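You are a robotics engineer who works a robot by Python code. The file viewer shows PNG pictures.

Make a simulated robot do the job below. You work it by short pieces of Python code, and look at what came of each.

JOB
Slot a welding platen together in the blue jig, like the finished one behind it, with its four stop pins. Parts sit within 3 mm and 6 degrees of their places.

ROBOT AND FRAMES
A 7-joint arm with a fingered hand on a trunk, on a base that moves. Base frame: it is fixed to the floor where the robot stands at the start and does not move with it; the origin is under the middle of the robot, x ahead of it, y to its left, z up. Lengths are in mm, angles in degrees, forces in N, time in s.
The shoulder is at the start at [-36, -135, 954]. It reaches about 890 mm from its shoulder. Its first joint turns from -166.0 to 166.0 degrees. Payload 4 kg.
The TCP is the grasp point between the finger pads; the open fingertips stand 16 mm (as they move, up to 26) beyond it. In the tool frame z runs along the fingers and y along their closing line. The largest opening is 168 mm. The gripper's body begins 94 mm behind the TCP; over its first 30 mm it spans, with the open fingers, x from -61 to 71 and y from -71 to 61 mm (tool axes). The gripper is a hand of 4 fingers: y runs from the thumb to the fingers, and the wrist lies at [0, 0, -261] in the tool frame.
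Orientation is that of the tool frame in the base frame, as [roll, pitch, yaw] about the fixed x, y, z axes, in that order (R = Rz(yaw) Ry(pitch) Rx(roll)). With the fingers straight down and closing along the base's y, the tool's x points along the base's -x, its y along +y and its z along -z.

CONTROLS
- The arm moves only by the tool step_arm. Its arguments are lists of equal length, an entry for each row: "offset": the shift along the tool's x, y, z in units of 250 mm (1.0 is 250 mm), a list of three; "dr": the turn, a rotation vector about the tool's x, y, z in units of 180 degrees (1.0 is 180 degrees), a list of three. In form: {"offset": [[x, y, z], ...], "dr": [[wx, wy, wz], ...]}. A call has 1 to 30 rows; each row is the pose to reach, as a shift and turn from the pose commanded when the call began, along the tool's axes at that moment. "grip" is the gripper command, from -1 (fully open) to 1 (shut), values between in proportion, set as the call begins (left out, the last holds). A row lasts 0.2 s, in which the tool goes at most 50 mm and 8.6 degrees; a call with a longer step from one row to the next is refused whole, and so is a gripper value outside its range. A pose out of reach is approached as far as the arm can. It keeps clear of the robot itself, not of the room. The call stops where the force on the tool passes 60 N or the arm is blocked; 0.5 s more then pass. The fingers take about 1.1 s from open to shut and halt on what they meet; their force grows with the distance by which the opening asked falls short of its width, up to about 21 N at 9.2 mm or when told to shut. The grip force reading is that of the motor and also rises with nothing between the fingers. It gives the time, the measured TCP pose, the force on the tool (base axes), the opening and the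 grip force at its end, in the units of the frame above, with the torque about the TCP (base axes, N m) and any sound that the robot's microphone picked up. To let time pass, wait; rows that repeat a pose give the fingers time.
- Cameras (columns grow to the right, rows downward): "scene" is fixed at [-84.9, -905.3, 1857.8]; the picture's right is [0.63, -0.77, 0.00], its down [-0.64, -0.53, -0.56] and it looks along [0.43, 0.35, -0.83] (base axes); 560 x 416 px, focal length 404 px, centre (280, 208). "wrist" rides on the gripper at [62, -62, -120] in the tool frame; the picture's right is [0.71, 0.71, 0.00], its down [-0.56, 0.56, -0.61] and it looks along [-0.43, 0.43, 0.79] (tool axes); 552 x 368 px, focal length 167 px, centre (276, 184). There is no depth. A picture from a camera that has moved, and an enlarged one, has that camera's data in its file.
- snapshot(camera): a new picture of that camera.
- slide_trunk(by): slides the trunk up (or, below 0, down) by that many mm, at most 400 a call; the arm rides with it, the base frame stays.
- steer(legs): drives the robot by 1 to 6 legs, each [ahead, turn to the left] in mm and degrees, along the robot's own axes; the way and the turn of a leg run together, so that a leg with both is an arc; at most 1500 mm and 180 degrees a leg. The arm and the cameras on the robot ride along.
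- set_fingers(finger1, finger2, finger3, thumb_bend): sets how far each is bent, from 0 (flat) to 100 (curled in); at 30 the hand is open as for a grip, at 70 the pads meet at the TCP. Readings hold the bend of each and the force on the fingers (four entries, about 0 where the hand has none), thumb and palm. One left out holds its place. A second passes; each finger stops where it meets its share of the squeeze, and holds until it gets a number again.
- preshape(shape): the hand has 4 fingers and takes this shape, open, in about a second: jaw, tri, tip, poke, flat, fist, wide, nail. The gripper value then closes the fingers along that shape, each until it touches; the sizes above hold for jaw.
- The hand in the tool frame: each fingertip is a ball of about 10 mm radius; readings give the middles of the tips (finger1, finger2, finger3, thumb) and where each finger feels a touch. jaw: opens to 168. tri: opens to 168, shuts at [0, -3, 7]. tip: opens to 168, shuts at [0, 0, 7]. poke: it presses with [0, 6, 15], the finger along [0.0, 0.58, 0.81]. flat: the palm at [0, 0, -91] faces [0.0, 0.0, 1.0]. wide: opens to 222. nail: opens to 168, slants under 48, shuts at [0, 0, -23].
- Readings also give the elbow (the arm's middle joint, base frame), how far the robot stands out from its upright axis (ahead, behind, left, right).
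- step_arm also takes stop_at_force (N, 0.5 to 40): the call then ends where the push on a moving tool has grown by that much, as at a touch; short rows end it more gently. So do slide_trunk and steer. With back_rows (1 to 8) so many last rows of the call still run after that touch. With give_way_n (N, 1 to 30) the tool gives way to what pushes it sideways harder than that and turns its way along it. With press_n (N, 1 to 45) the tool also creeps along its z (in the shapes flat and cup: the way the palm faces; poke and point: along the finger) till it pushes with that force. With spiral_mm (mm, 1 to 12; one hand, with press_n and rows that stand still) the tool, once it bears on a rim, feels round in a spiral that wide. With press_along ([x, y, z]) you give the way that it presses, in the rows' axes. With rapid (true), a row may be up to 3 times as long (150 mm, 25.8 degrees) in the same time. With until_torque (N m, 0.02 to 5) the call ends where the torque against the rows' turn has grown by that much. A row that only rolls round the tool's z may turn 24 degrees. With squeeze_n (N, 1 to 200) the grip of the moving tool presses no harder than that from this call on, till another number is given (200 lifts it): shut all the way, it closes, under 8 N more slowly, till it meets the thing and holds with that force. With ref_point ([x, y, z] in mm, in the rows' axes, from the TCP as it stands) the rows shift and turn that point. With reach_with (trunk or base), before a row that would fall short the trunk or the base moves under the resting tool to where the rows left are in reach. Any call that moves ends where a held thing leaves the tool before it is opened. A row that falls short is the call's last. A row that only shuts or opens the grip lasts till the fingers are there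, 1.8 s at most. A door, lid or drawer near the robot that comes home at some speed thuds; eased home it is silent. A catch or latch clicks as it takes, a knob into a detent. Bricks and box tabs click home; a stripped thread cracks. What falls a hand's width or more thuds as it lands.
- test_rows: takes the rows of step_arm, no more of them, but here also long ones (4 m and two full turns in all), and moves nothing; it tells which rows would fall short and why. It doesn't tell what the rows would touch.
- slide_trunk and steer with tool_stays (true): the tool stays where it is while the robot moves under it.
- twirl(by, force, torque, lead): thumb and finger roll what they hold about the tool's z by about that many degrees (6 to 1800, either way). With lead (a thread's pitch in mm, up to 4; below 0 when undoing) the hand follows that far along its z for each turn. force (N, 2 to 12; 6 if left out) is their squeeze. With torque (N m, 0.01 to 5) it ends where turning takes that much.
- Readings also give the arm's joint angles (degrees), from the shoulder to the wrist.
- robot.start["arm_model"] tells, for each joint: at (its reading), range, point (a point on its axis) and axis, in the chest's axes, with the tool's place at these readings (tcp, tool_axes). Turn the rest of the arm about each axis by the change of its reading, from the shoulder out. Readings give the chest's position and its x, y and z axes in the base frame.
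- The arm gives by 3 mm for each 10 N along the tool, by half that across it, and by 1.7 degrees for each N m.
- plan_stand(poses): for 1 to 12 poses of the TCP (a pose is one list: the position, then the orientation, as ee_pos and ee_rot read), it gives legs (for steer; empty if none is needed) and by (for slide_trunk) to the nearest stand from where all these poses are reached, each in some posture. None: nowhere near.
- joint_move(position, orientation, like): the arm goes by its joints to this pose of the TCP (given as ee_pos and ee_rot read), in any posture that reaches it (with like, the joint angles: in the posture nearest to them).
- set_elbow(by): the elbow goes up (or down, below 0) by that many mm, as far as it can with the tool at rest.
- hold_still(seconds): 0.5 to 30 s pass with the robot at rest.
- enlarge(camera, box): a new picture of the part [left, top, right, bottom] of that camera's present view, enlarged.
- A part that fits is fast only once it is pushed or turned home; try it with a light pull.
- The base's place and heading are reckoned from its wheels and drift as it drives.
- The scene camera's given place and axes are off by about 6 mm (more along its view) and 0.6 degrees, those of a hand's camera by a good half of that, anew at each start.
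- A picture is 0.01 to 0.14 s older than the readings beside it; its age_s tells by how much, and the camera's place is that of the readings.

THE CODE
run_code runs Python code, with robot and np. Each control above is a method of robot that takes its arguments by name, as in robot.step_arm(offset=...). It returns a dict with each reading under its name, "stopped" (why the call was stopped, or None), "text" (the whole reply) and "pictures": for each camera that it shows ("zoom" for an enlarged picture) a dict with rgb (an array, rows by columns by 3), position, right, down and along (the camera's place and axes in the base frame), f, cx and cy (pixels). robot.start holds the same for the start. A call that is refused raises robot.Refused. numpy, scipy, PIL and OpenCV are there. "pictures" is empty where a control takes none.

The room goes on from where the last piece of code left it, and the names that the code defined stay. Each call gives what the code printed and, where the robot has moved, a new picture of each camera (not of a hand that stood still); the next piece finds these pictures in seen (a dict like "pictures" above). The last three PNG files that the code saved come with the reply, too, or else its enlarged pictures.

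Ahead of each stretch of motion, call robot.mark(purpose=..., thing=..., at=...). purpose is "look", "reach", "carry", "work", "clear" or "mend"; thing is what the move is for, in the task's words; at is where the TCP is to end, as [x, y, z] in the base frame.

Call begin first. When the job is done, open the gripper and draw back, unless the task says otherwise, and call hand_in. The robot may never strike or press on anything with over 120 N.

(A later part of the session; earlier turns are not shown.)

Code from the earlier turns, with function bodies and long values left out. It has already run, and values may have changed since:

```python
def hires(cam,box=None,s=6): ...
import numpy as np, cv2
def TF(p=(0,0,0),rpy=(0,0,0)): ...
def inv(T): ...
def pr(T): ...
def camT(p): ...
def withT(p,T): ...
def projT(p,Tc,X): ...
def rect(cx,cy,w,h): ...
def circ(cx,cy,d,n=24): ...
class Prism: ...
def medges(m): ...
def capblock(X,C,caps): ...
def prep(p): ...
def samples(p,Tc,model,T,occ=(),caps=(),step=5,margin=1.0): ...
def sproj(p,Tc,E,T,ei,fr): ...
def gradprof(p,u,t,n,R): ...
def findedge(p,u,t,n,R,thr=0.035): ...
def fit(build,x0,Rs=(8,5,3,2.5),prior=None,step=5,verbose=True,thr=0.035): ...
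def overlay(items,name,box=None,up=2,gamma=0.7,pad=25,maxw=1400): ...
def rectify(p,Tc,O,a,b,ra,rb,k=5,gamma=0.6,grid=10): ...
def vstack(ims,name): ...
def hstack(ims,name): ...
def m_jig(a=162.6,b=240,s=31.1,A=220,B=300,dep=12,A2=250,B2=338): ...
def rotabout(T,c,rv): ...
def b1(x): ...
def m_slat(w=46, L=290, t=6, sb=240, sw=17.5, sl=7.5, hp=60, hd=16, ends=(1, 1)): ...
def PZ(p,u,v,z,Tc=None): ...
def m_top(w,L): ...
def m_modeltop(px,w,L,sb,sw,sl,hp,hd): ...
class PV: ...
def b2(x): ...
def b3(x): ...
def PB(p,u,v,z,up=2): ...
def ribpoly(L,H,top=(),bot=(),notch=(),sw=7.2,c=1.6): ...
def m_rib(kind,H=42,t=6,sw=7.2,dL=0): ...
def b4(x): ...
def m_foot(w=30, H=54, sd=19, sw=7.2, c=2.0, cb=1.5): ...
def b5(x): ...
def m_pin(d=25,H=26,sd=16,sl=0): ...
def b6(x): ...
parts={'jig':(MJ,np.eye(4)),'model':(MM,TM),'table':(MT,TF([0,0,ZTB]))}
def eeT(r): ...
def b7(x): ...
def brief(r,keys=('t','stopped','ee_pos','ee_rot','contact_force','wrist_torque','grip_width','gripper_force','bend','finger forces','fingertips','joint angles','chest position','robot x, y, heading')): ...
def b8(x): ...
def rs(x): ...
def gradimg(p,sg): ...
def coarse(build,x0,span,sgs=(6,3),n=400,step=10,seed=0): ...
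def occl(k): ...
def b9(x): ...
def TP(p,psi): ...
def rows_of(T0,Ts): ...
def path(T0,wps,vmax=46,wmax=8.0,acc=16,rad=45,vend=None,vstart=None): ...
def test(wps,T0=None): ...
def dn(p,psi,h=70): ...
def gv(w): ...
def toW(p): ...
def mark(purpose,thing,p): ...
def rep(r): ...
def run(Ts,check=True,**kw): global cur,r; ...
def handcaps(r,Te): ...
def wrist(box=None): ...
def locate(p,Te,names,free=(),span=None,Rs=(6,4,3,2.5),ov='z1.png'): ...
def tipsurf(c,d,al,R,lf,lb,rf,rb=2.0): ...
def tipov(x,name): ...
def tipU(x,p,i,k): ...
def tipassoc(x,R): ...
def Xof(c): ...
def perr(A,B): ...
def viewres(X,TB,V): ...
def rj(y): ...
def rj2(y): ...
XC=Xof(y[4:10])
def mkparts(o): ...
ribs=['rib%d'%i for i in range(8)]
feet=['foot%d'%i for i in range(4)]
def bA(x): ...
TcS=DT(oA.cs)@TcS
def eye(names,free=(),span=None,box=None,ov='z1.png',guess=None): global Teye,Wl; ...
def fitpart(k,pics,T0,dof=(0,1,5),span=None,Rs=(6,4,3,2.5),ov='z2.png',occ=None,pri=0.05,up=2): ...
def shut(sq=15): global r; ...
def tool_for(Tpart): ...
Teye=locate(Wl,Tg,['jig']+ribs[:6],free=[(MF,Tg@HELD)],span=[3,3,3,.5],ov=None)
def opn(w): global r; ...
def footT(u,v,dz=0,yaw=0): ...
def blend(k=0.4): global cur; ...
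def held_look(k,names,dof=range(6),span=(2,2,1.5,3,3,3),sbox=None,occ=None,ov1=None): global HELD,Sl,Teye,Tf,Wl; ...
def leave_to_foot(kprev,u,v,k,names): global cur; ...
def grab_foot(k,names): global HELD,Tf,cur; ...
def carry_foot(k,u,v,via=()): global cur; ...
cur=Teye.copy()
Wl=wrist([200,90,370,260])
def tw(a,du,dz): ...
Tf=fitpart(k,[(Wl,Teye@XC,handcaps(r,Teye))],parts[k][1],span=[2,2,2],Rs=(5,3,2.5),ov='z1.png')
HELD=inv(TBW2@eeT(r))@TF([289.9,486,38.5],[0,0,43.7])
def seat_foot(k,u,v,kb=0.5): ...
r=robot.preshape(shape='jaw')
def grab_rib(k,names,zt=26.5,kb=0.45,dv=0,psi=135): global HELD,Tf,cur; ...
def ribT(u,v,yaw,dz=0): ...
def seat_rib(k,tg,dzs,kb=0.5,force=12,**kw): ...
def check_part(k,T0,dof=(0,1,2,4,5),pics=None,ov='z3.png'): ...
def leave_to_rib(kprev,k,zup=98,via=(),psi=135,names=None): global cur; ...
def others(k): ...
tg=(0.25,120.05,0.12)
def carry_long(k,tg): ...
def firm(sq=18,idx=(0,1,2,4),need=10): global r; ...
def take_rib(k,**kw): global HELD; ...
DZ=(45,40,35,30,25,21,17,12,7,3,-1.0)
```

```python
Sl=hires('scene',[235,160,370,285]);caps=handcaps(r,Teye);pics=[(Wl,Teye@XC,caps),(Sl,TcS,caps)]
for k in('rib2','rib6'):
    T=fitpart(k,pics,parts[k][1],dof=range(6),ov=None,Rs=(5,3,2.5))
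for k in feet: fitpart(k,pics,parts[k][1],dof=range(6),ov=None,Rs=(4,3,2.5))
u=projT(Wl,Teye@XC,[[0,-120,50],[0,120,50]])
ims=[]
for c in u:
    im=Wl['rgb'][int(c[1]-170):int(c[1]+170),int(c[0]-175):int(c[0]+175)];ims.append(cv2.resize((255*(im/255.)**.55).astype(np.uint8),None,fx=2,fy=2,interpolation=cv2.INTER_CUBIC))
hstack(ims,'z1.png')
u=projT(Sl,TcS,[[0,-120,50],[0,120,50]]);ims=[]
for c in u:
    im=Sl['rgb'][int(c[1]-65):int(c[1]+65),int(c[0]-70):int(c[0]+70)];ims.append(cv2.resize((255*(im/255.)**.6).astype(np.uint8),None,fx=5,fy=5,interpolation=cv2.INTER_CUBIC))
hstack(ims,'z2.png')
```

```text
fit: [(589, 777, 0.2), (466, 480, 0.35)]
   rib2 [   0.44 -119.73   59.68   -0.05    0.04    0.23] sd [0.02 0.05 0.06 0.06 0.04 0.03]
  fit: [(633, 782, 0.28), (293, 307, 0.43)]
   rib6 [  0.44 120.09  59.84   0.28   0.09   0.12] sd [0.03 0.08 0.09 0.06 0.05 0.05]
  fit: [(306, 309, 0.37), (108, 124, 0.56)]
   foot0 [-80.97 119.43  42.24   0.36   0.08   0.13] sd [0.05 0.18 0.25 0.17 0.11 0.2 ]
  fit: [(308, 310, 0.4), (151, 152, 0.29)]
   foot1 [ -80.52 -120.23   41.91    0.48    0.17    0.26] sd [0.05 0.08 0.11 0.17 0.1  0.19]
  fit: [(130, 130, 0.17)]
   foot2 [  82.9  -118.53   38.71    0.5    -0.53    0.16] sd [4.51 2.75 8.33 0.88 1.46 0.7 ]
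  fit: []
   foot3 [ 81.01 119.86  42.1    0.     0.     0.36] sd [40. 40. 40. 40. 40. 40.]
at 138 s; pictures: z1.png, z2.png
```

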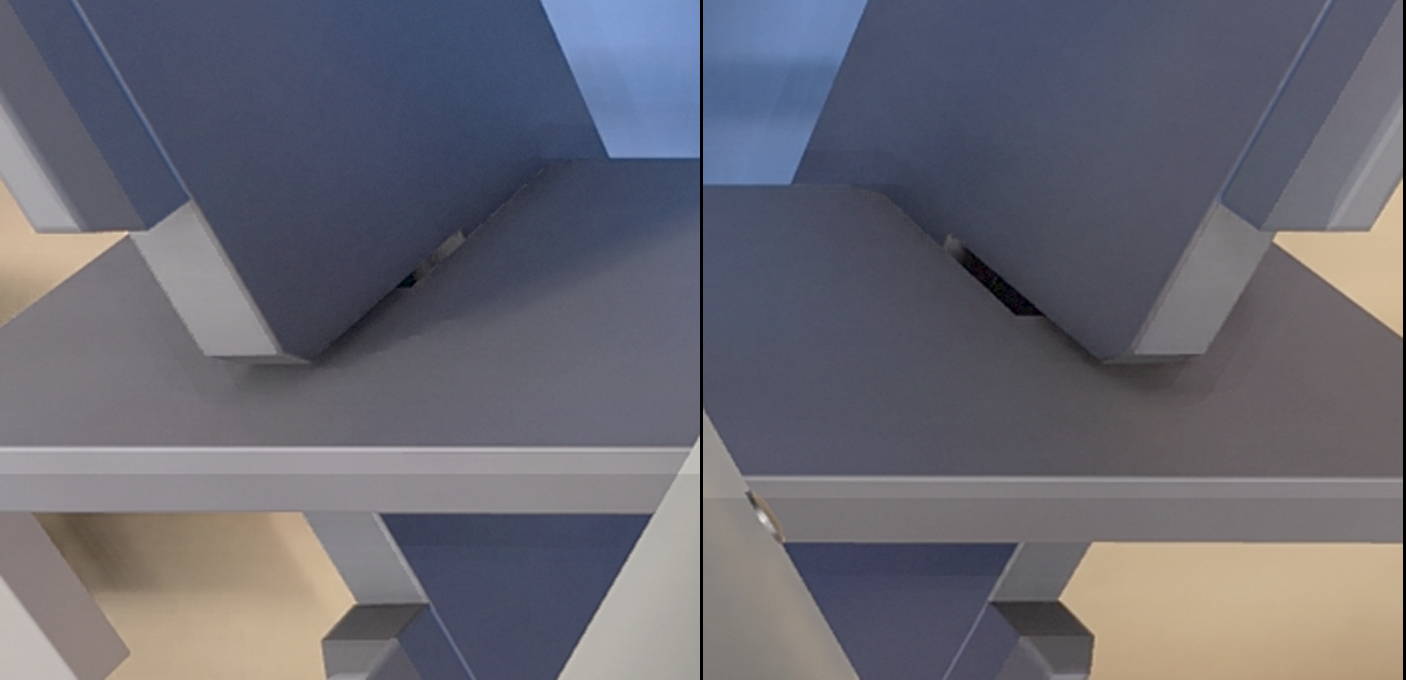

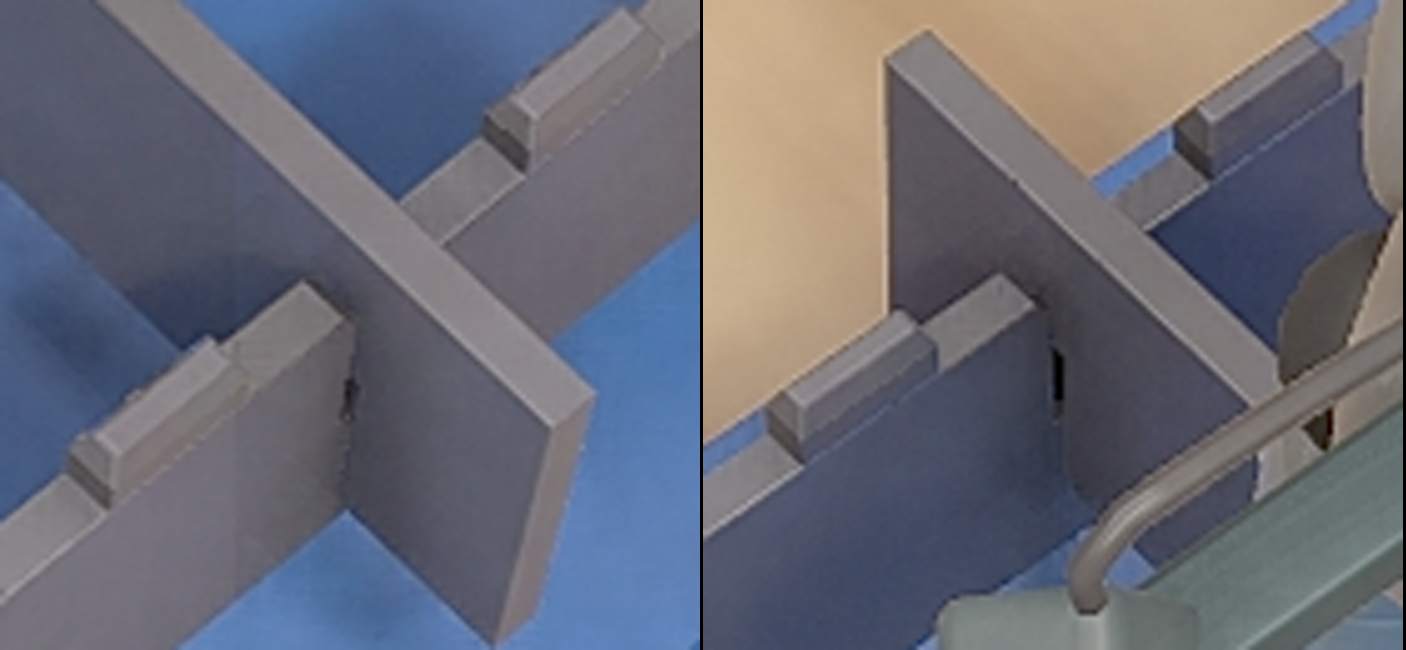

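```python
parts['rib2']=(parts['rib2'][0],TF([0.44,-119.73,59.8],[0,0,0.23]));parts['rib6']=(parts['rib6'][0],TF([0.44,120.05,59.9],[0.1,0,0.15]))
cur=Teye.copy();tg=(0.44,0.15,90.0)
G=tool_for(ribT(*tg,-1.5));mark('work','long rib',G)
run([tool_for(ribT(*tg,dz)) for dz in(9,7,4.5,2,0,-1.5)],stop_at_force=20)
held_look('rib4',others('rib4')+['model'],span=(1.5,1.5,1.5,3,1.5,1.5))
```

```text
t 139.2 stop: None | tcpB [  0.91   1.51  56.16 179.7    1.1  134.71] | F [-0.6  0.5 -1.6] Tq [0.01, -0.06, -0.03] | w 12.4 gf 18.3 [19.3, 19.7, 18.6, 0.1, 18.7, 0.0]
   tips [[12.5, -0.4, 5.4], [0.1, 13.4, 5.8], [-12.7, -0.6, 5.0], [-0.1, -13.1, 4.8]] bend [69.0, 69.0, 69.0, 67.0] q [-26.8, 76.7, -1.0, 135.5, -0.5, 44.4, -95.1] chest z 1049.0
  coarse [np.float64(4.68), np.float64(4.68), np.float64(4.68), np.float64(4.68), np.float64(4.68)]
  fit: [(291, 307, 0.55), (293, 300, 0.92), (295, 304, 1.05), (8, 14, 0.96), (36, 37, 0.25), (538, 711, 0.5), (289, 330, 0.37), (475, 563, 0.29), (582, 706, 0.51), (425, 469, 0.4)]
  tool by eye [  1.58   0.96  56.59 179.67   1.14 134.58] sd [0.02 0.01 0.02 0.   0.01 0.01]
  eye-reading [ 0.67 -0.55  0.43 -0.03  0.04 -0.13] eye-aim [0.32 0.4  1.11 0.1  0.1  0.07]
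  coarse [np.float64(4.74), np.float64(4.74), np.float64(4.74), np.float64(4.74), np.float64(4.73)]
  fit: [(451, 464, 0.24), (286, 293, 0.15)]
   rib4 [ 0.74  0.58 59.8  -0.06 -0.03 89.96] sd [0.11 0.05 0.06 0.08 0.04 0.03]
  in tool [   0.25   -0.85   -3.22 -179.02    0.61   44.63]
at 139 s; pictures: scene, wrist, z2.png
```

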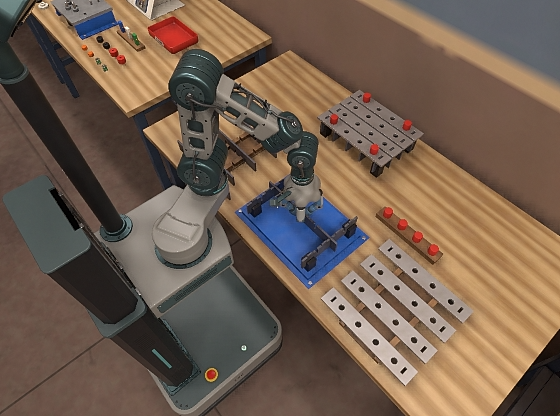

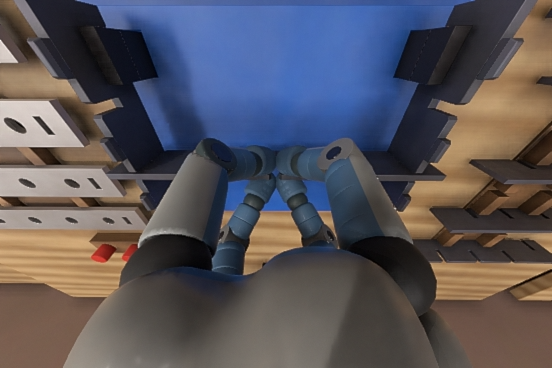

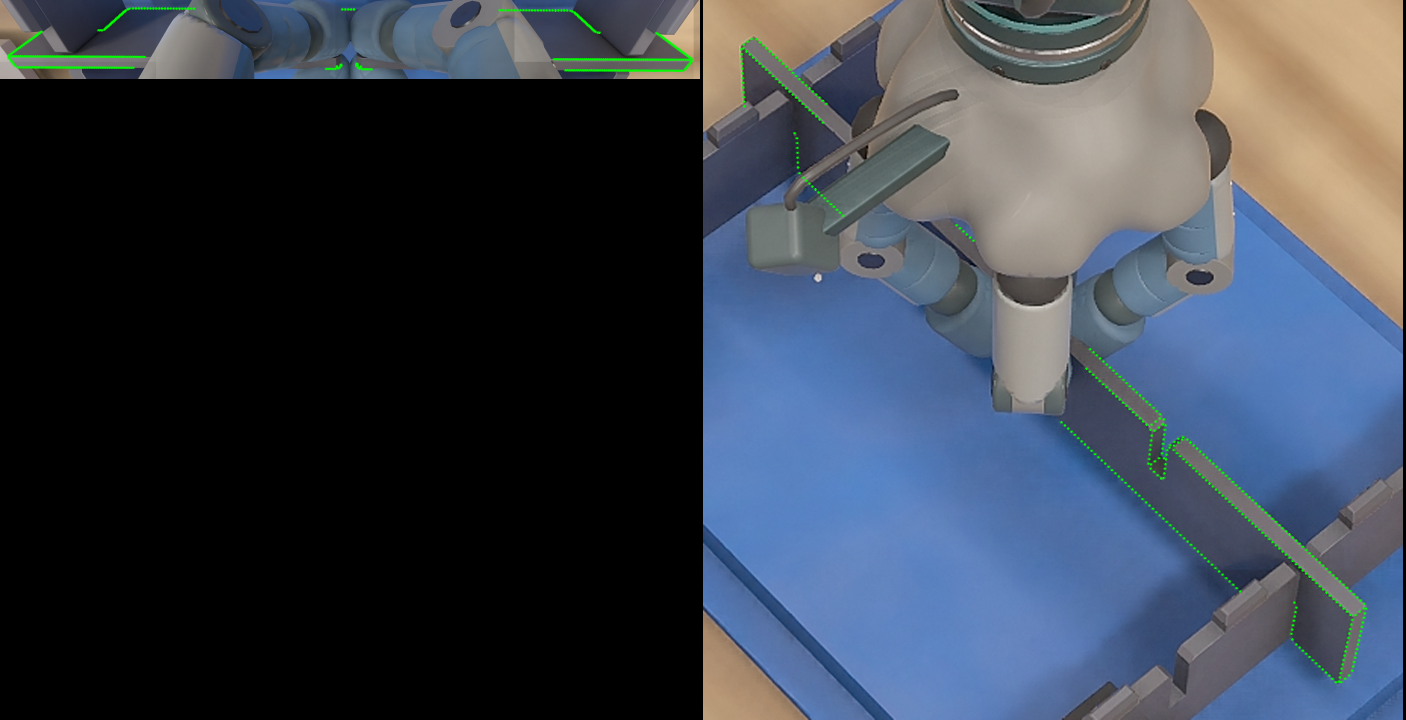

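```python
blend(0.3);Tprev=Tf.copy()
leave_to_rib('rib4','rib7',zup=100)
check_part('rib4',Tprev,dof=(0,1,5))
take_rib('rib7')
tg=(54.4,0.35,90.0)
carry_long('rib7',tg)
```

```text
t 140.8 stop: None | tcpB [  0.99   1.63  56.16 179.7    1.1  134.71] | F [ 0.7 -0.7  0.3] Tq [0.0, 0.0, -0.01] | w 30.2 gf 0.0 [0.1, 0.0, 0.0, 0.0, 0.1, 0.0]
   tips [[23.8, 0.0, 6.5], [0.7, 24.4, 7.1], [-25.4, -0.6, 6.6], [-0.7, -24.7, 7.2]] bend [63.0, 63.0, 63.0, 63.0] q [-26.7, 76.6, -1.0, 135.5, -0.5, 44.5, -95.0] chest z 1049.0
t 143.8 stop: None | tcpB [204.25 363.84  61.56 179.8    0.1  135.11] | F [-0.9 -0.7 -0.5] Tq [0.01, 0.01, -0.01] | w 30.5 gf 0.1 [0.1, 0.0, 0.0, 0.0, 0.0, 0.0]
   tips [[23.8, 0.0, 6.5], [-0.2, 23.7, 7.6], [-25.4, -0.6, 6.6], [-0.7, -24.7, 7.2]] bend [63.0, 63.0, 63.0, 63.0] q [-51.0, 36.3, 30.6, 90.0, 0.0, 59.1, -31.2] chest z 1048.6
  coarse [np.float64(5.82), np.float64(5.82), np.float64(5.82), np.float64(5.82), np.float64(5.82)]
  fit: [(82, 82, 0.67), (645, 697, 0.32), (439, 481, 0.28)]
  tool by eye [206.39 362.89  61.32 179.84   0.21 134.91] sd [0.04 0.04 0.05 0.01 0.02 0.03]
  eye-reading [ 2.14 -0.95 -0.23  0.04  0.11 -0.2 ] eye-aim [-1.    2.84 -0.68 -0.16  0.21 -0.09]
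  fit: [(499, 501, 0.11)]
   rib4 [ 0.92  0.66 59.8  -0.06 -0.03 90.01] sd [0.13 0.06 0.04]
t 145.1 stop: None | tcpB [203.77 360.3   25.76 179.7    0.1  135.01] | F [ 0.3 -0.1  0.1] Tq [0.01, -0.03, -0.02] | w 30.5 gf 0.0 [0.0, 0.0, 0.1, 0.1, 0.0, 0.0]
   tips [[23.8, 0.0, 6.5], [-0.2, 23.7, 7.6], [-25.4, -0.6, 6.6], [-0.7, -24.7, 7.2]] bend [63.0, 63.0, 63.0, 63.0] q [-50.9, 36.6, 33.9, 92.5, -0.1, 53.4, -31.5] chest z 1048.6
  coarse [np.float64(5.6), np.float64(5.6), np.float64(5.6), np.float64(5.6), np.float64(5.6)]
  fit: [(14, 14, 0.09), (725, 742, 0.33), (717, 724, 0.32)]
  tool by eye [206.55 360.07  26.09 179.89   0.06 134.9 ] sd [0.03 0.03 0.03 0.01 0.02 0.02]
  eye-reading [ 2.78 -0.23  0.33  0.19 -0.04 -0.11] eye-aim [-0.84  0.02  0.29 -0.11  0.06 -0.1 ]
rib in tool [  -0.61    0.59   -4.21 -179.88   -0.03   44.9 ] offset in bench [ 0.84 -0.02  4.21]
  fit: [(778, 784, 0.34)]
   rib7 [207.4  360.04  30.29   0.     0.    90.  ] sd [0.03 0.02 0.01]
offset [ 0.85 -0.03  4.21]
t 146.9 stop: None | tcpB [205.48 359.79  25.16 179.7    0.2  135.01] | F [ 2.5  0.2 -0.5] Tq [-0.07, -0.04, 0.03] | w 12.0 gf 18.1 [13.7, 14.6, 17.1, 0.0, 15.2, 0.0]
   tips [[13.6, 0.6, 6.8], [0.2, 14.6, 5.4], [-12.8, -0.7, 5.4], [0.1, -13.0, 6.1]] bend [69.0, 68.0, 68.0, 67.0] q [-50.9, 36.6, 33.8, 92.7, 0.1, 53.2, -31.6] chest z 1048.0
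   touch [[9.4, 5.0, 4.2], [4.5, 8.5, 7.1], [-8.6, -5.1, 5.6], [-4.9, -8.3, 5.0]]
t 151.2 stop: None | tcpB [  52.96   -2.11  103.96 -179.9     0.    135.21] | F [ 0.9 -0.3 -5.6] Tq [0.0, -0.01, -0.01] | w 12.1 gf 18.3 [16.9, 16.4, 17.0, 0.0, 16.7, 0.0]
   tips [[11.9, -0.6, 4.9], [0.1, 12.5, 5.9], [-12.8, -0.7, 5.4], [-0.3, -12.8, 4.1]] bend [69.0, 69.0, 69.0, 67.0] q [-22.7, 63.8, -0.8, 124.0, 0.0, 56.7, -87.1] chest z 1048.6
  coarse [np.float64(4.42), np.float64(4.42), np.float64(4.42), np.float64(4.42), np.float64(4.42)]
  fit: [(104, 150, 0.84), (48, 48, 0.48), (14, 14, 1.95), (58, 66, 1.03), (48, 60, 0.73), (92, 92, 0.21), (529, 757, 0.36), (316, 337, 0.32), (1125, 1140, 0.44), (430, 504, 0.21), (607, 764, 0.54)]
  tool by eye [ 53.85  -0.86 104.99 179.93   0.07 135.06] sd [0.03 0.02 0.03 0.   0.01 0.02]
  eye-reading [ 0.9   1.25  1.03 -0.17  0.07 -0.15] eye-aim [ 0.3  -1.24  0.2   0.03  0.01  0.16]
  coarse [np.float64(4.49), np.float64(4.49), np.float64(4.49), np.float64(4.48), np.float64(4.48)]
  fit: [(644, 658, 0.29), (345, 362, 0.14)]
   rib7 [ 53.15  -0.91 110.48  -0.71  -0.53  90.07] sd [0.08 0.04 0.06 0.07 0.03 0.02]
  in tool [  0.46  -0.52  -5.49 179.39   0.53  44.99]
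at 151 s; pictures: scene, wrist, z3.png, z1.png, z2.png
```

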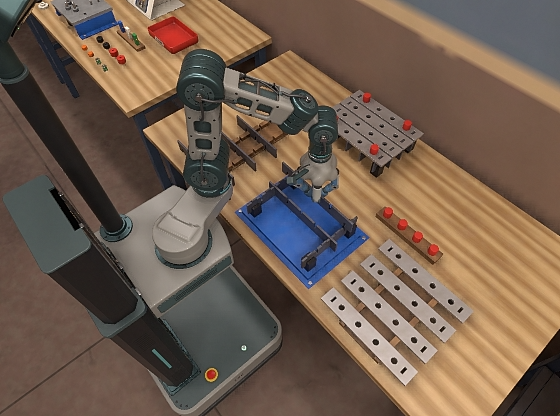

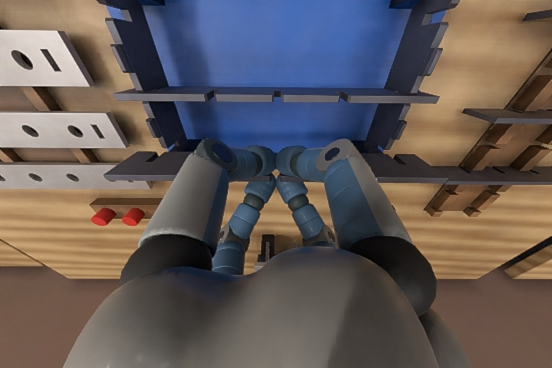

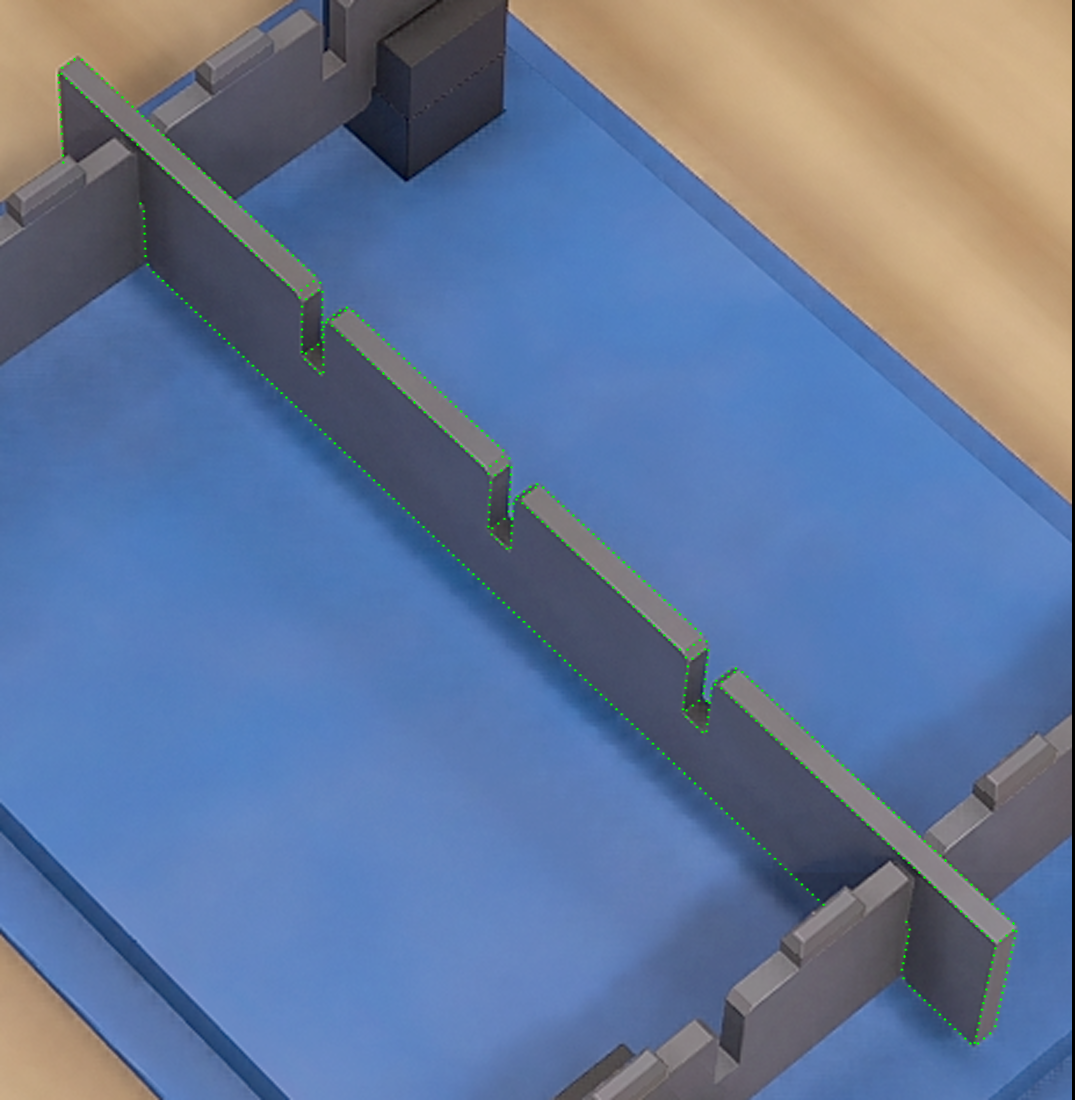

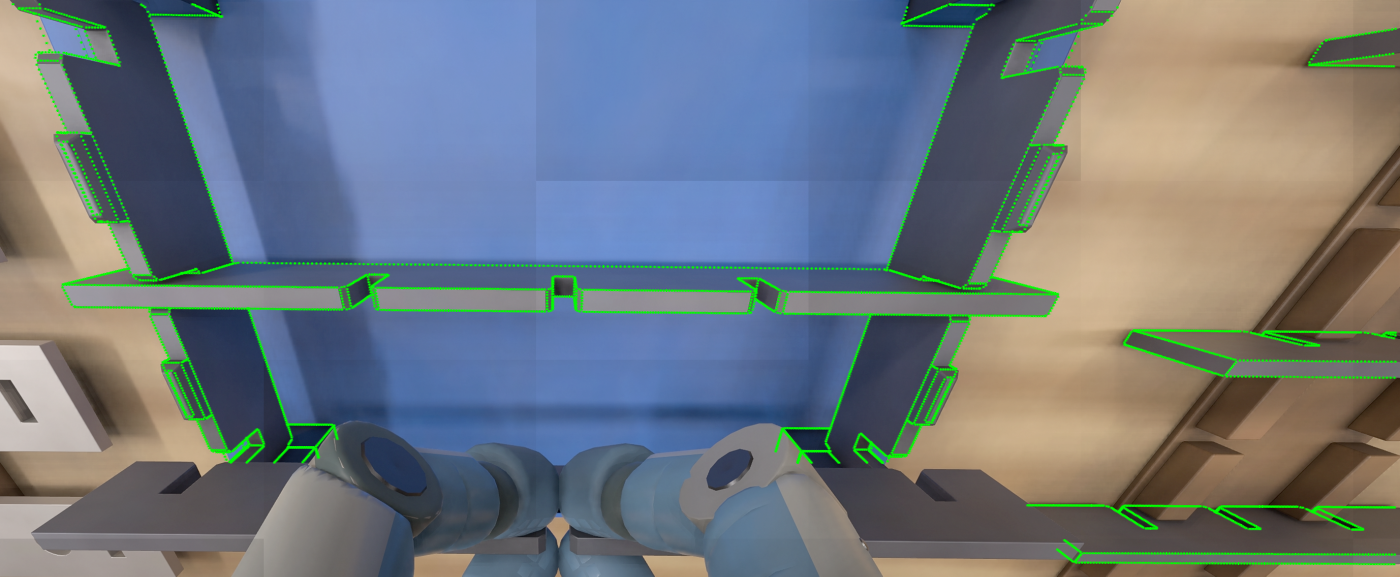

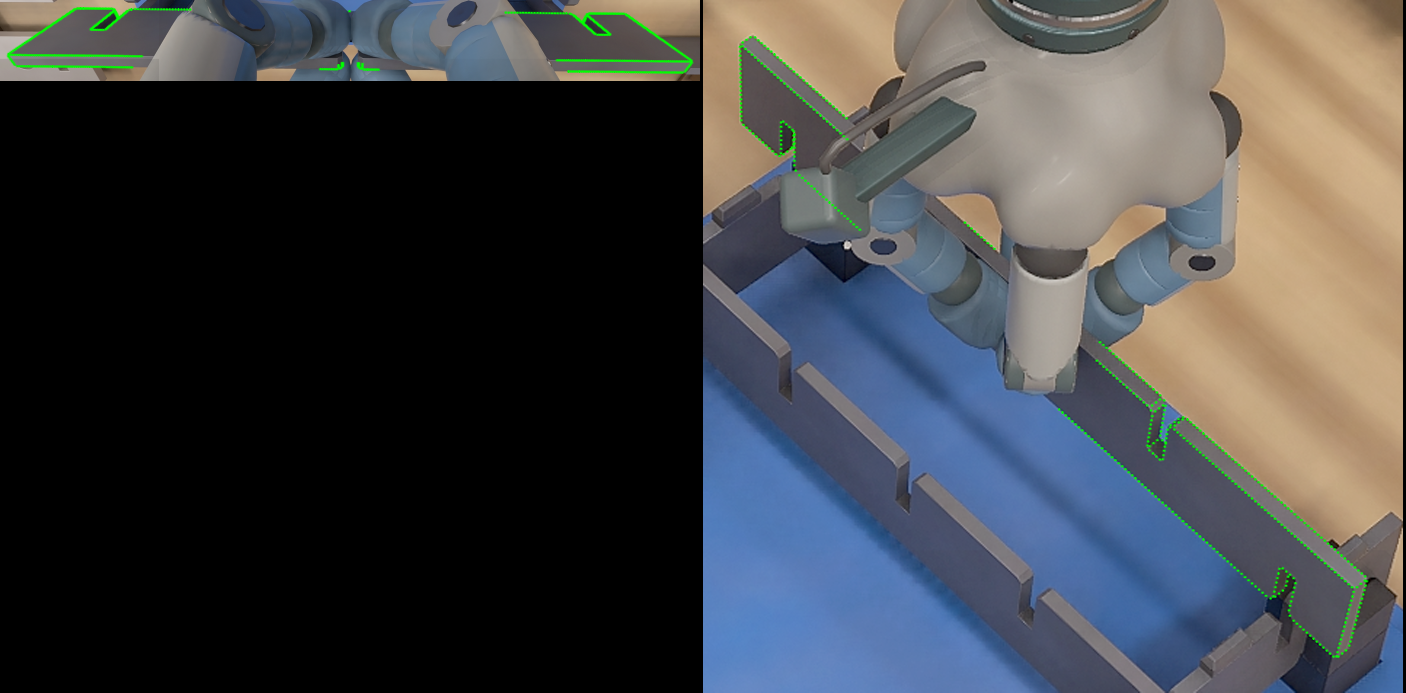

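```python
tg=(54.55,0.4,90.0)
seat_rib('rib7',tg,(46,41,36,31,26,22,18,13,8,3.5,-1.2),kb=0.55,force=18)
held_look('rib7',others('rib7')+['model'],span=(1.5,1.5,1.5,3,1.5,1.5))
```

```text
t 153.9 stop: None | tcpB [  54.91    1.19   53.76 -179.2     0.    135.21] | F [-1.7  0.7 -1.3] Tq [-0.03, -0.06, -0.02] | w 12.0 gf 18.1 [18.8, 17.5, 18.6, 0.1, 18.4, 0.1]
   tips [[11.9, -0.6, 4.9], [0.2, 13.2, 5.3], [-12.8, -0.7, 5.4], [-0.3, -12.8, 4.1]] bend [69.0, 69.0, 69.0, 67.0] q [-26.9, 67.5, 7.6, 125.8, 1.2, 46.5, -87.4] chest z 1050.3
   rib by reading [54.27  1.19 59.26 -0.04  0.03 90.22]
  coarse [np.float64(4.59), np.float64(4.59), np.float64(4.59), np.float64(4.59), np.float64(4.59)]
  fit: [(1, 2, 2.63), (12, 12, 1.21), (11, 14, 0.91), (443, 642, 0.44), (129, 151, 0.21), (1164, 1205, 0.43), (375, 433, 0.18), (521, 670, 0.57)]
  tool by eye [  55.66    0.3    54.25 -179.27    0.19  135.02] sd [0.02 0.02 0.02 0.   0.01 0.02]
  eye-reading [ 0.75 -0.89  0.5  -0.07  0.19 -0.19] eye-aim [ 0.47 -0.09  0.95 -0.08  0.24  0.02]
  coarse [np.float64(4.77), np.float64(4.77), np.float64(4.77), np.float64(4.77), np.float64(4.77)]
  fit: [(468, 474, 0.25), (293, 303, 0.1)]
   rib7 [55.04  0.28 59.75  0.02 -0.06 90.03] sd [0.09 0.04 0.07 0.09 0.04 0.02]
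  in tool [  0.4   -0.52  -5.49 179.64   0.71  44.99]
at 154 s; pictures: scene, wrist, z2.png
```

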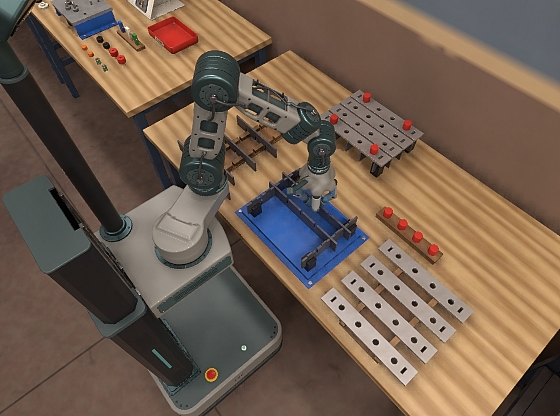

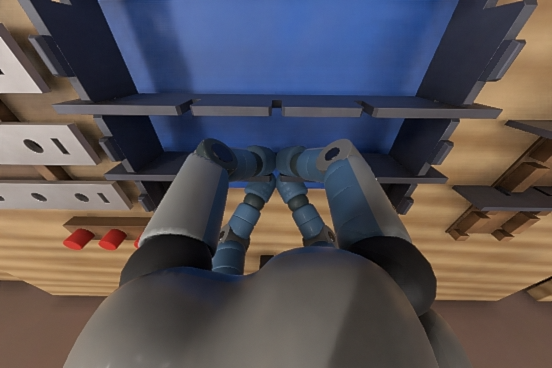

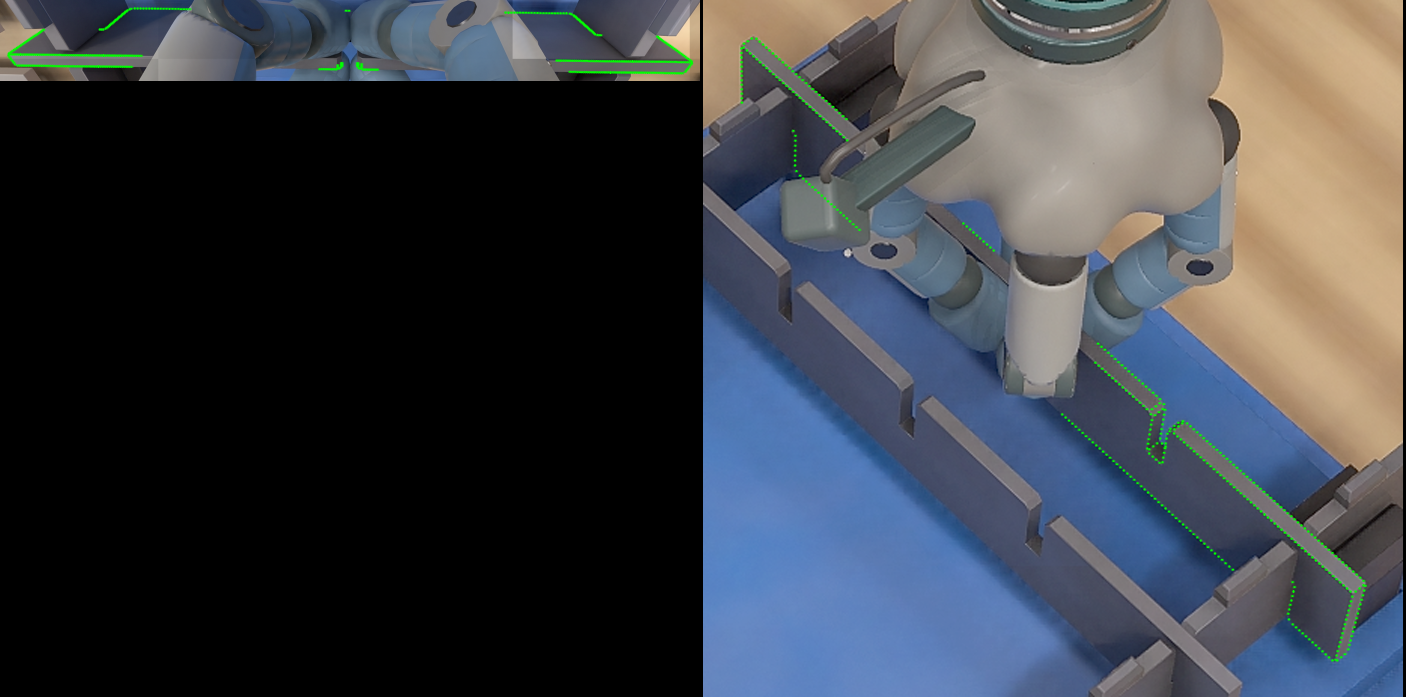

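```python
blend(0.3);Tprev=Tf.copy()
test([TP([55,0,106],135),TP([-100,345,92],135),TP([-107.5,360,62],135),TP([-107.5,360,26],135),TP([-107.5,360,128],135),TP([-54,4,128],135),TP([-54,0,54],135)])
leave_to_rib('rib7','rib0',zup=100)
check_part('rib7',Tprev,dof=(0,1,5))
```

```text
would fall short: row 5, 6, 7 (row 5: the arm would meet the robot's body; short by 31.0 mm and 0.0 degrees; another posture of the arm reaches the last pose; with reach_with the robot looks for a place from which the rows are in reach)
t 155.2 stop: None | tcpB [  53.84    0.89   53.46 -179.2     0.    135.21] | F [-0.1 -0.1  0.5] Tq [0.0, 0.0, -0.01] | w 29.5 gf 0.1 [0.1, 0.1, 0.1, 0.0, 0.0, 0.0]
   tips [[24.2, -0.1, 6.8], [0.2, 25.1, 6.7], [-24.9, 0.0, 6.8], [-0.2, -25.1, 6.8]] bend [63.0, 63.0, 63.0, 63.0] q [-26.8, 67.5, 7.8, 125.8, 1.2, 46.4, -87.4] chest z 1050.3
t 158.2 stop: None | tcpB [-107.01  358.3    64.46 -179.8    -0.1   135.41] | F [-0.6  1.3 -0.7] Tq [-0.03, 0.0, -0.01] | w 29.4 gf 0.0 [0.0, 0.1, 0.0, 0.1, 0.0, 0.0]
   tips [[24.6, 0.4, 6.7], [0.2, 25.1, 6.7], [-24.4, -0.5, 6.8], [-0.2, -25.1, 6.8]] bend [63.0, 63.0, 63.0, 63.0] q [-101.8, 86.4, -3.9, 137.2, -0.2, 46.9, -30.7] chest z 1048.2
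  coarse [np.float64(4.91), np.float64(4.91), np.float64(4.91), np.float64(4.91), np.float64(4.91)]
  fit: [(420, 420, 0.32), (302, 314, 0.85), (478, 500, 0.31), (107, 107, 0.27), (6, 6, 0.76), (185, 185, 0.33), (391, 397, 0.43), (86, 113, 0.23), (564, 674, 0.56), (327, 327, 0.65)]
  tool by eye [-106.83  359.24   62.66 -179.86   -0.23  135.25] sd [0.03 0.04 0.04 0.01 0.02 0.01]
  eye-reading [ 0.18  0.93 -1.8  -0.06 -0.13 -0.16] eye-aim [ 0.62 -0.81  0.66  0.14 -0.23  0.25]
  fit: [(494, 494, 0.11)]
   rib7 [55.    0.33 59.75  0.02 -0.06 90.04] sd [0.13 0.06 0.04]
at 158 s; pictures: scene, wrist, z1.png, z3.png
```

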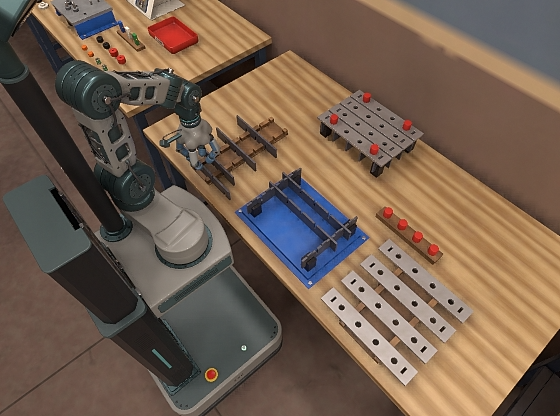

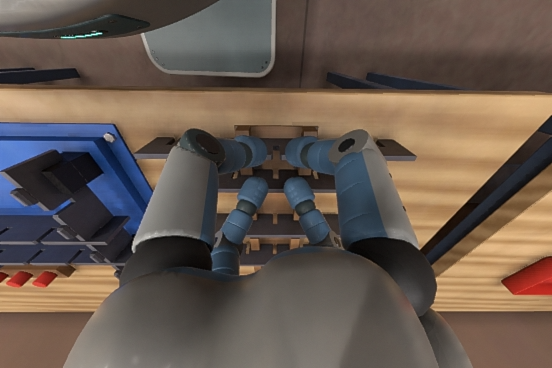

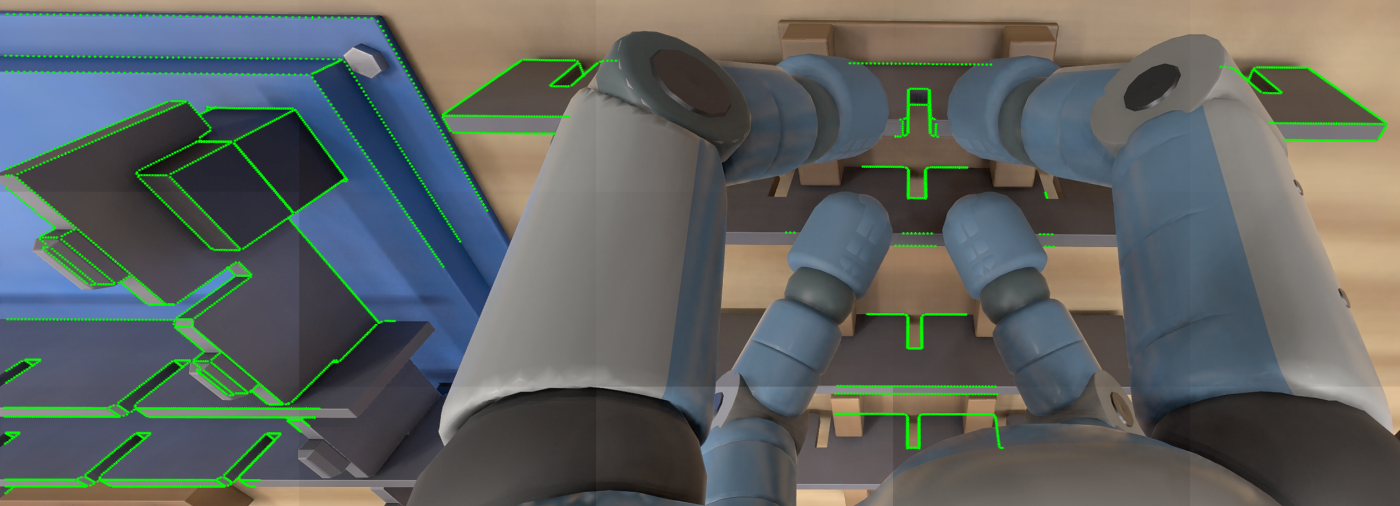

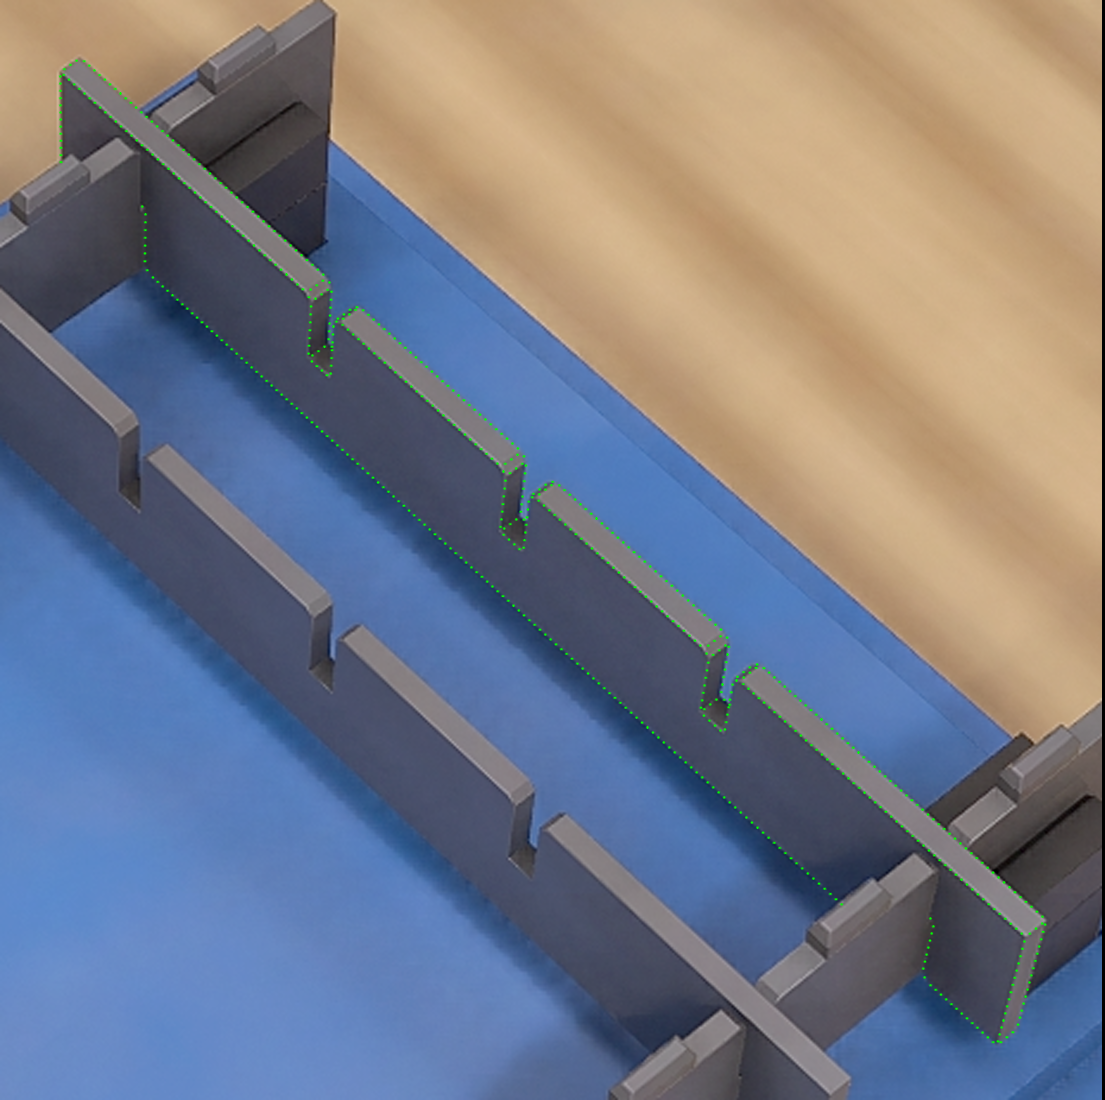

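```python
G0=TP([-107.5,360,26],135)
for wps in([[-107.5,360,84],[-50,350,124],[-45,120,126],[-53.5,3,124],[-53.5,0,104]],[[-107.5,360,82],[-30,345,124],[-30,120,126],[-53.5,3,124],[-53.5,0,104]],[[-107.5,360,82],[0,345,124],[-10,120,126],[-53.5,3,124],[-53.5,0,104]]):
    Ts=path(G0,[TP(p,135) for p in wps],vmax=42,acc=10,rad=[16,35,80,16])
    print(len(Ts),end=' ');test([G0]+Ts+[TP([-53.5,0,54],135),TP([-53.5,0,104],135)])
```

```text
15 every row is in reach
15 every row is in reach
16 every row is in reach
at 158 s; pictures: scene, wrist
```

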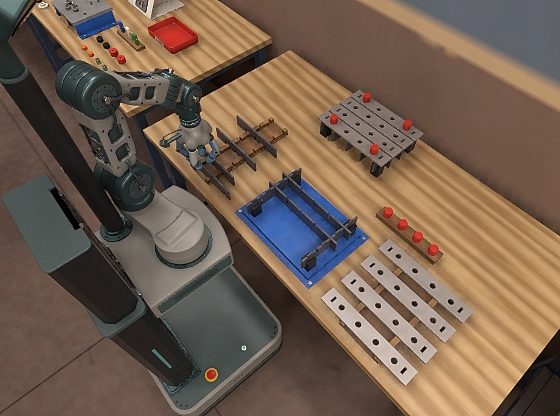

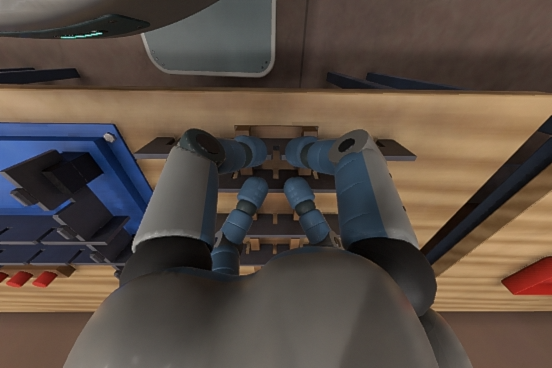

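```python
take_rib('rib0')
tg=(-53.4,0.2,90.0);blend(0.3);H=tool_for(ribT(*tg,49));mark('carry','long rib',H)
Rk=cur.copy()
def at(T,p): T=T.copy();T[:3,3]=p;return T
run(path(cur,[TF([0,0,58])@cur,at(cur,[-45,350,124]),at(H,[-42,120,126]),TF([0,3,20])@H,H],vmax=42,acc=10,rad=[16,35,80,16]))
held_look('rib0',others('rib0')+['model'],span=(1.5,1.5,1.5,3,1.5,1.5),ov1='z1.png')
caps=handcaps(r,Teye);Sl=hires('scene',[235,160,370,285]);pics=[(Wl,Teye@XC,caps),(Sl,TcS,caps)]
for k in('rib2','rib6'): parts[k]=(parts[k][0],fitpart(k,pics,parts[k][1],dof=(0,1,5),ov=None,Rs=(4,3,2.5)))
```

```text
t 159.3 stop: None | tcpB [-110.49  359.61   26.86 -179.7    -0.1   135.41] | F [-0.3  0.2  0.2] Tq [-0.03, -0.02, 0.01] | w 29.4 gf 0.0 [0.1, 0.0, 0.0, 0.0, 0.0, 0.0]
   tips [[24.6, 0.4, 6.7], [0.2, 25.1, 6.7], [-24.4, -0.5, 6.8], [-0.2, -25.1, 6.8]] bend [63.0, 63.0, 63.0, 63.0] q [-100.9, 85.3, 1.6, 140.4, -0.2, 38.2, -30.4] chest z 1048.2
  coarse [np.float64(4.84), np.float64(4.84), np.float64(4.84), np.float64(4.84), np.float64(4.84)]
  fit: [(369, 375, 0.45), (307, 319, 0.83), (698, 714, 0.33), (109, 122, 0.26), (111, 124, 0.26), (253, 253, 0.54), (379, 450, 0.78), (237, 237, 0.72)]
  tool by eye [-108.35  360.22   27.15 -179.86   -0.29  135.32] sd [0.03 0.04 0.04 0.01 0.02 0.01]
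  eye-reading [ 2.14  0.61  0.29 -0.16 -0.19 -0.1 ] eye-aim [-0.9   0.17  1.35  0.14 -0.29  0.32]
rib in tool [ -0.74   0.5   -3.15 179.7   -0.11  45.32] offset in bench [ 0.9  -0.17  3.14]
  fit: [(756, 775, 0.29)]
   rib0 [-107.46  360.1    30.29    0.      0.     89.98] sd [0.04 0.02 0.01]
offset [ 0.89 -0.12  3.14]
t 160.8 stop: None | tcpB [-110.48  359.51   26.36 -179.8    -0.1   134.91] | F [ 0.6 -0.6 -0.2] Tq [0.01, -0.01, -0.01] | w 9.6 gf 17.7 [15.4, 16.3, 16.7, 0.0, 19.2, 0.0]
   tips [[11.3, 0.0, 5.2], [0.5, 15.1, 6.4], [-15.5, 0.2, 5.9], [0.2, -12.0, 6.4]] bend [69.0, 68.0, 68.0, 68.0] q [-101.0, 85.3, 1.7, 140.5, -0.2, 38.0, -29.9] chest z 1048.2
   touch [[7.1, 3.9, 6.5], [5.2, 9.9, 5.8], [-10.3, -4.7, 6.5], [-4.4, -7.0, 6.6]]
t 164.3 stop: None | tcpB [ -54.07    0.54  106.46 -180.     -0.6   135.51] | F [-0.4  0.9 -5.2] Tq [0.01, 0.0, 0.04] | w 9.6 gf 18.0 [16.6, 16.6, 16.6, 0.1, 18.9, 0.0]
   tips [[11.3, 0.0, 5.2], [0.2, 13.8, 5.1], [-15.5, 0.2, 5.9], [0.2, -12.0, 6.4]] bend [69.0, 68.0, 68.0, 68.0] q [-66.2, 120.7, 10.1, 110.6, 0.1, 59.7, -100.8] chest z 1050.3
  coarse [np.float64(4.97), np.float64(4.97), np.float64(4.97), np.float64(4.97), np.float64(4.97)]
  fit: [(602, 645, 0.42), (271, 272, 0.64), (293, 293, 0.68), (398, 420, 0.2), (322, 383, 0.61), (473, 542, 0.2), (18, 20, 0.63), (388, 446, 0.26), (294, 375, 0.59), (120, 120, 0.23)]
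  tool by eye [-52.81   0.7  105.64 179.85  -0.45 135.35] sd [0.04 0.03 0.03 0.   0.01 0.02]
  eye-reading [ 1.26  0.15 -0.82 -0.15  0.15 -0.16] eye-aim [ 1.48  0.38 -0.22 -0.28 -0.16  0.02]
  coarse [np.float64(4.45), np.float64(4.45), np.float64(4.45), np.float64(4.45), np.float64(4.45)]
  fit: [(667, 677, 0.23), (344, 353, 0.35)]
   rib0 [-52.38   0.57 109.63   0.26  -0.67  90.74] sd [0.08 0.04 0.05 0.06 0.03 0.02]
  in tool [  -0.36    0.23   -4.   -179.95    0.25   44.61]
  fit: [(372, 431, 0.31), (404, 417, 0.28)]
   rib2 [   0.58 -119.69   59.8     0.      0.      0.25] sd [0.03 0.05 0.04]
  fit: [(370, 418, 0.31), (111, 138, 0.47)]
   rib6 [  0.46 120.09  59.9    0.1    0.     0.08] sd [0.03 0.13 0.09]
at 164 s; pictures: scene, wrist, z1.png, z2.png
```

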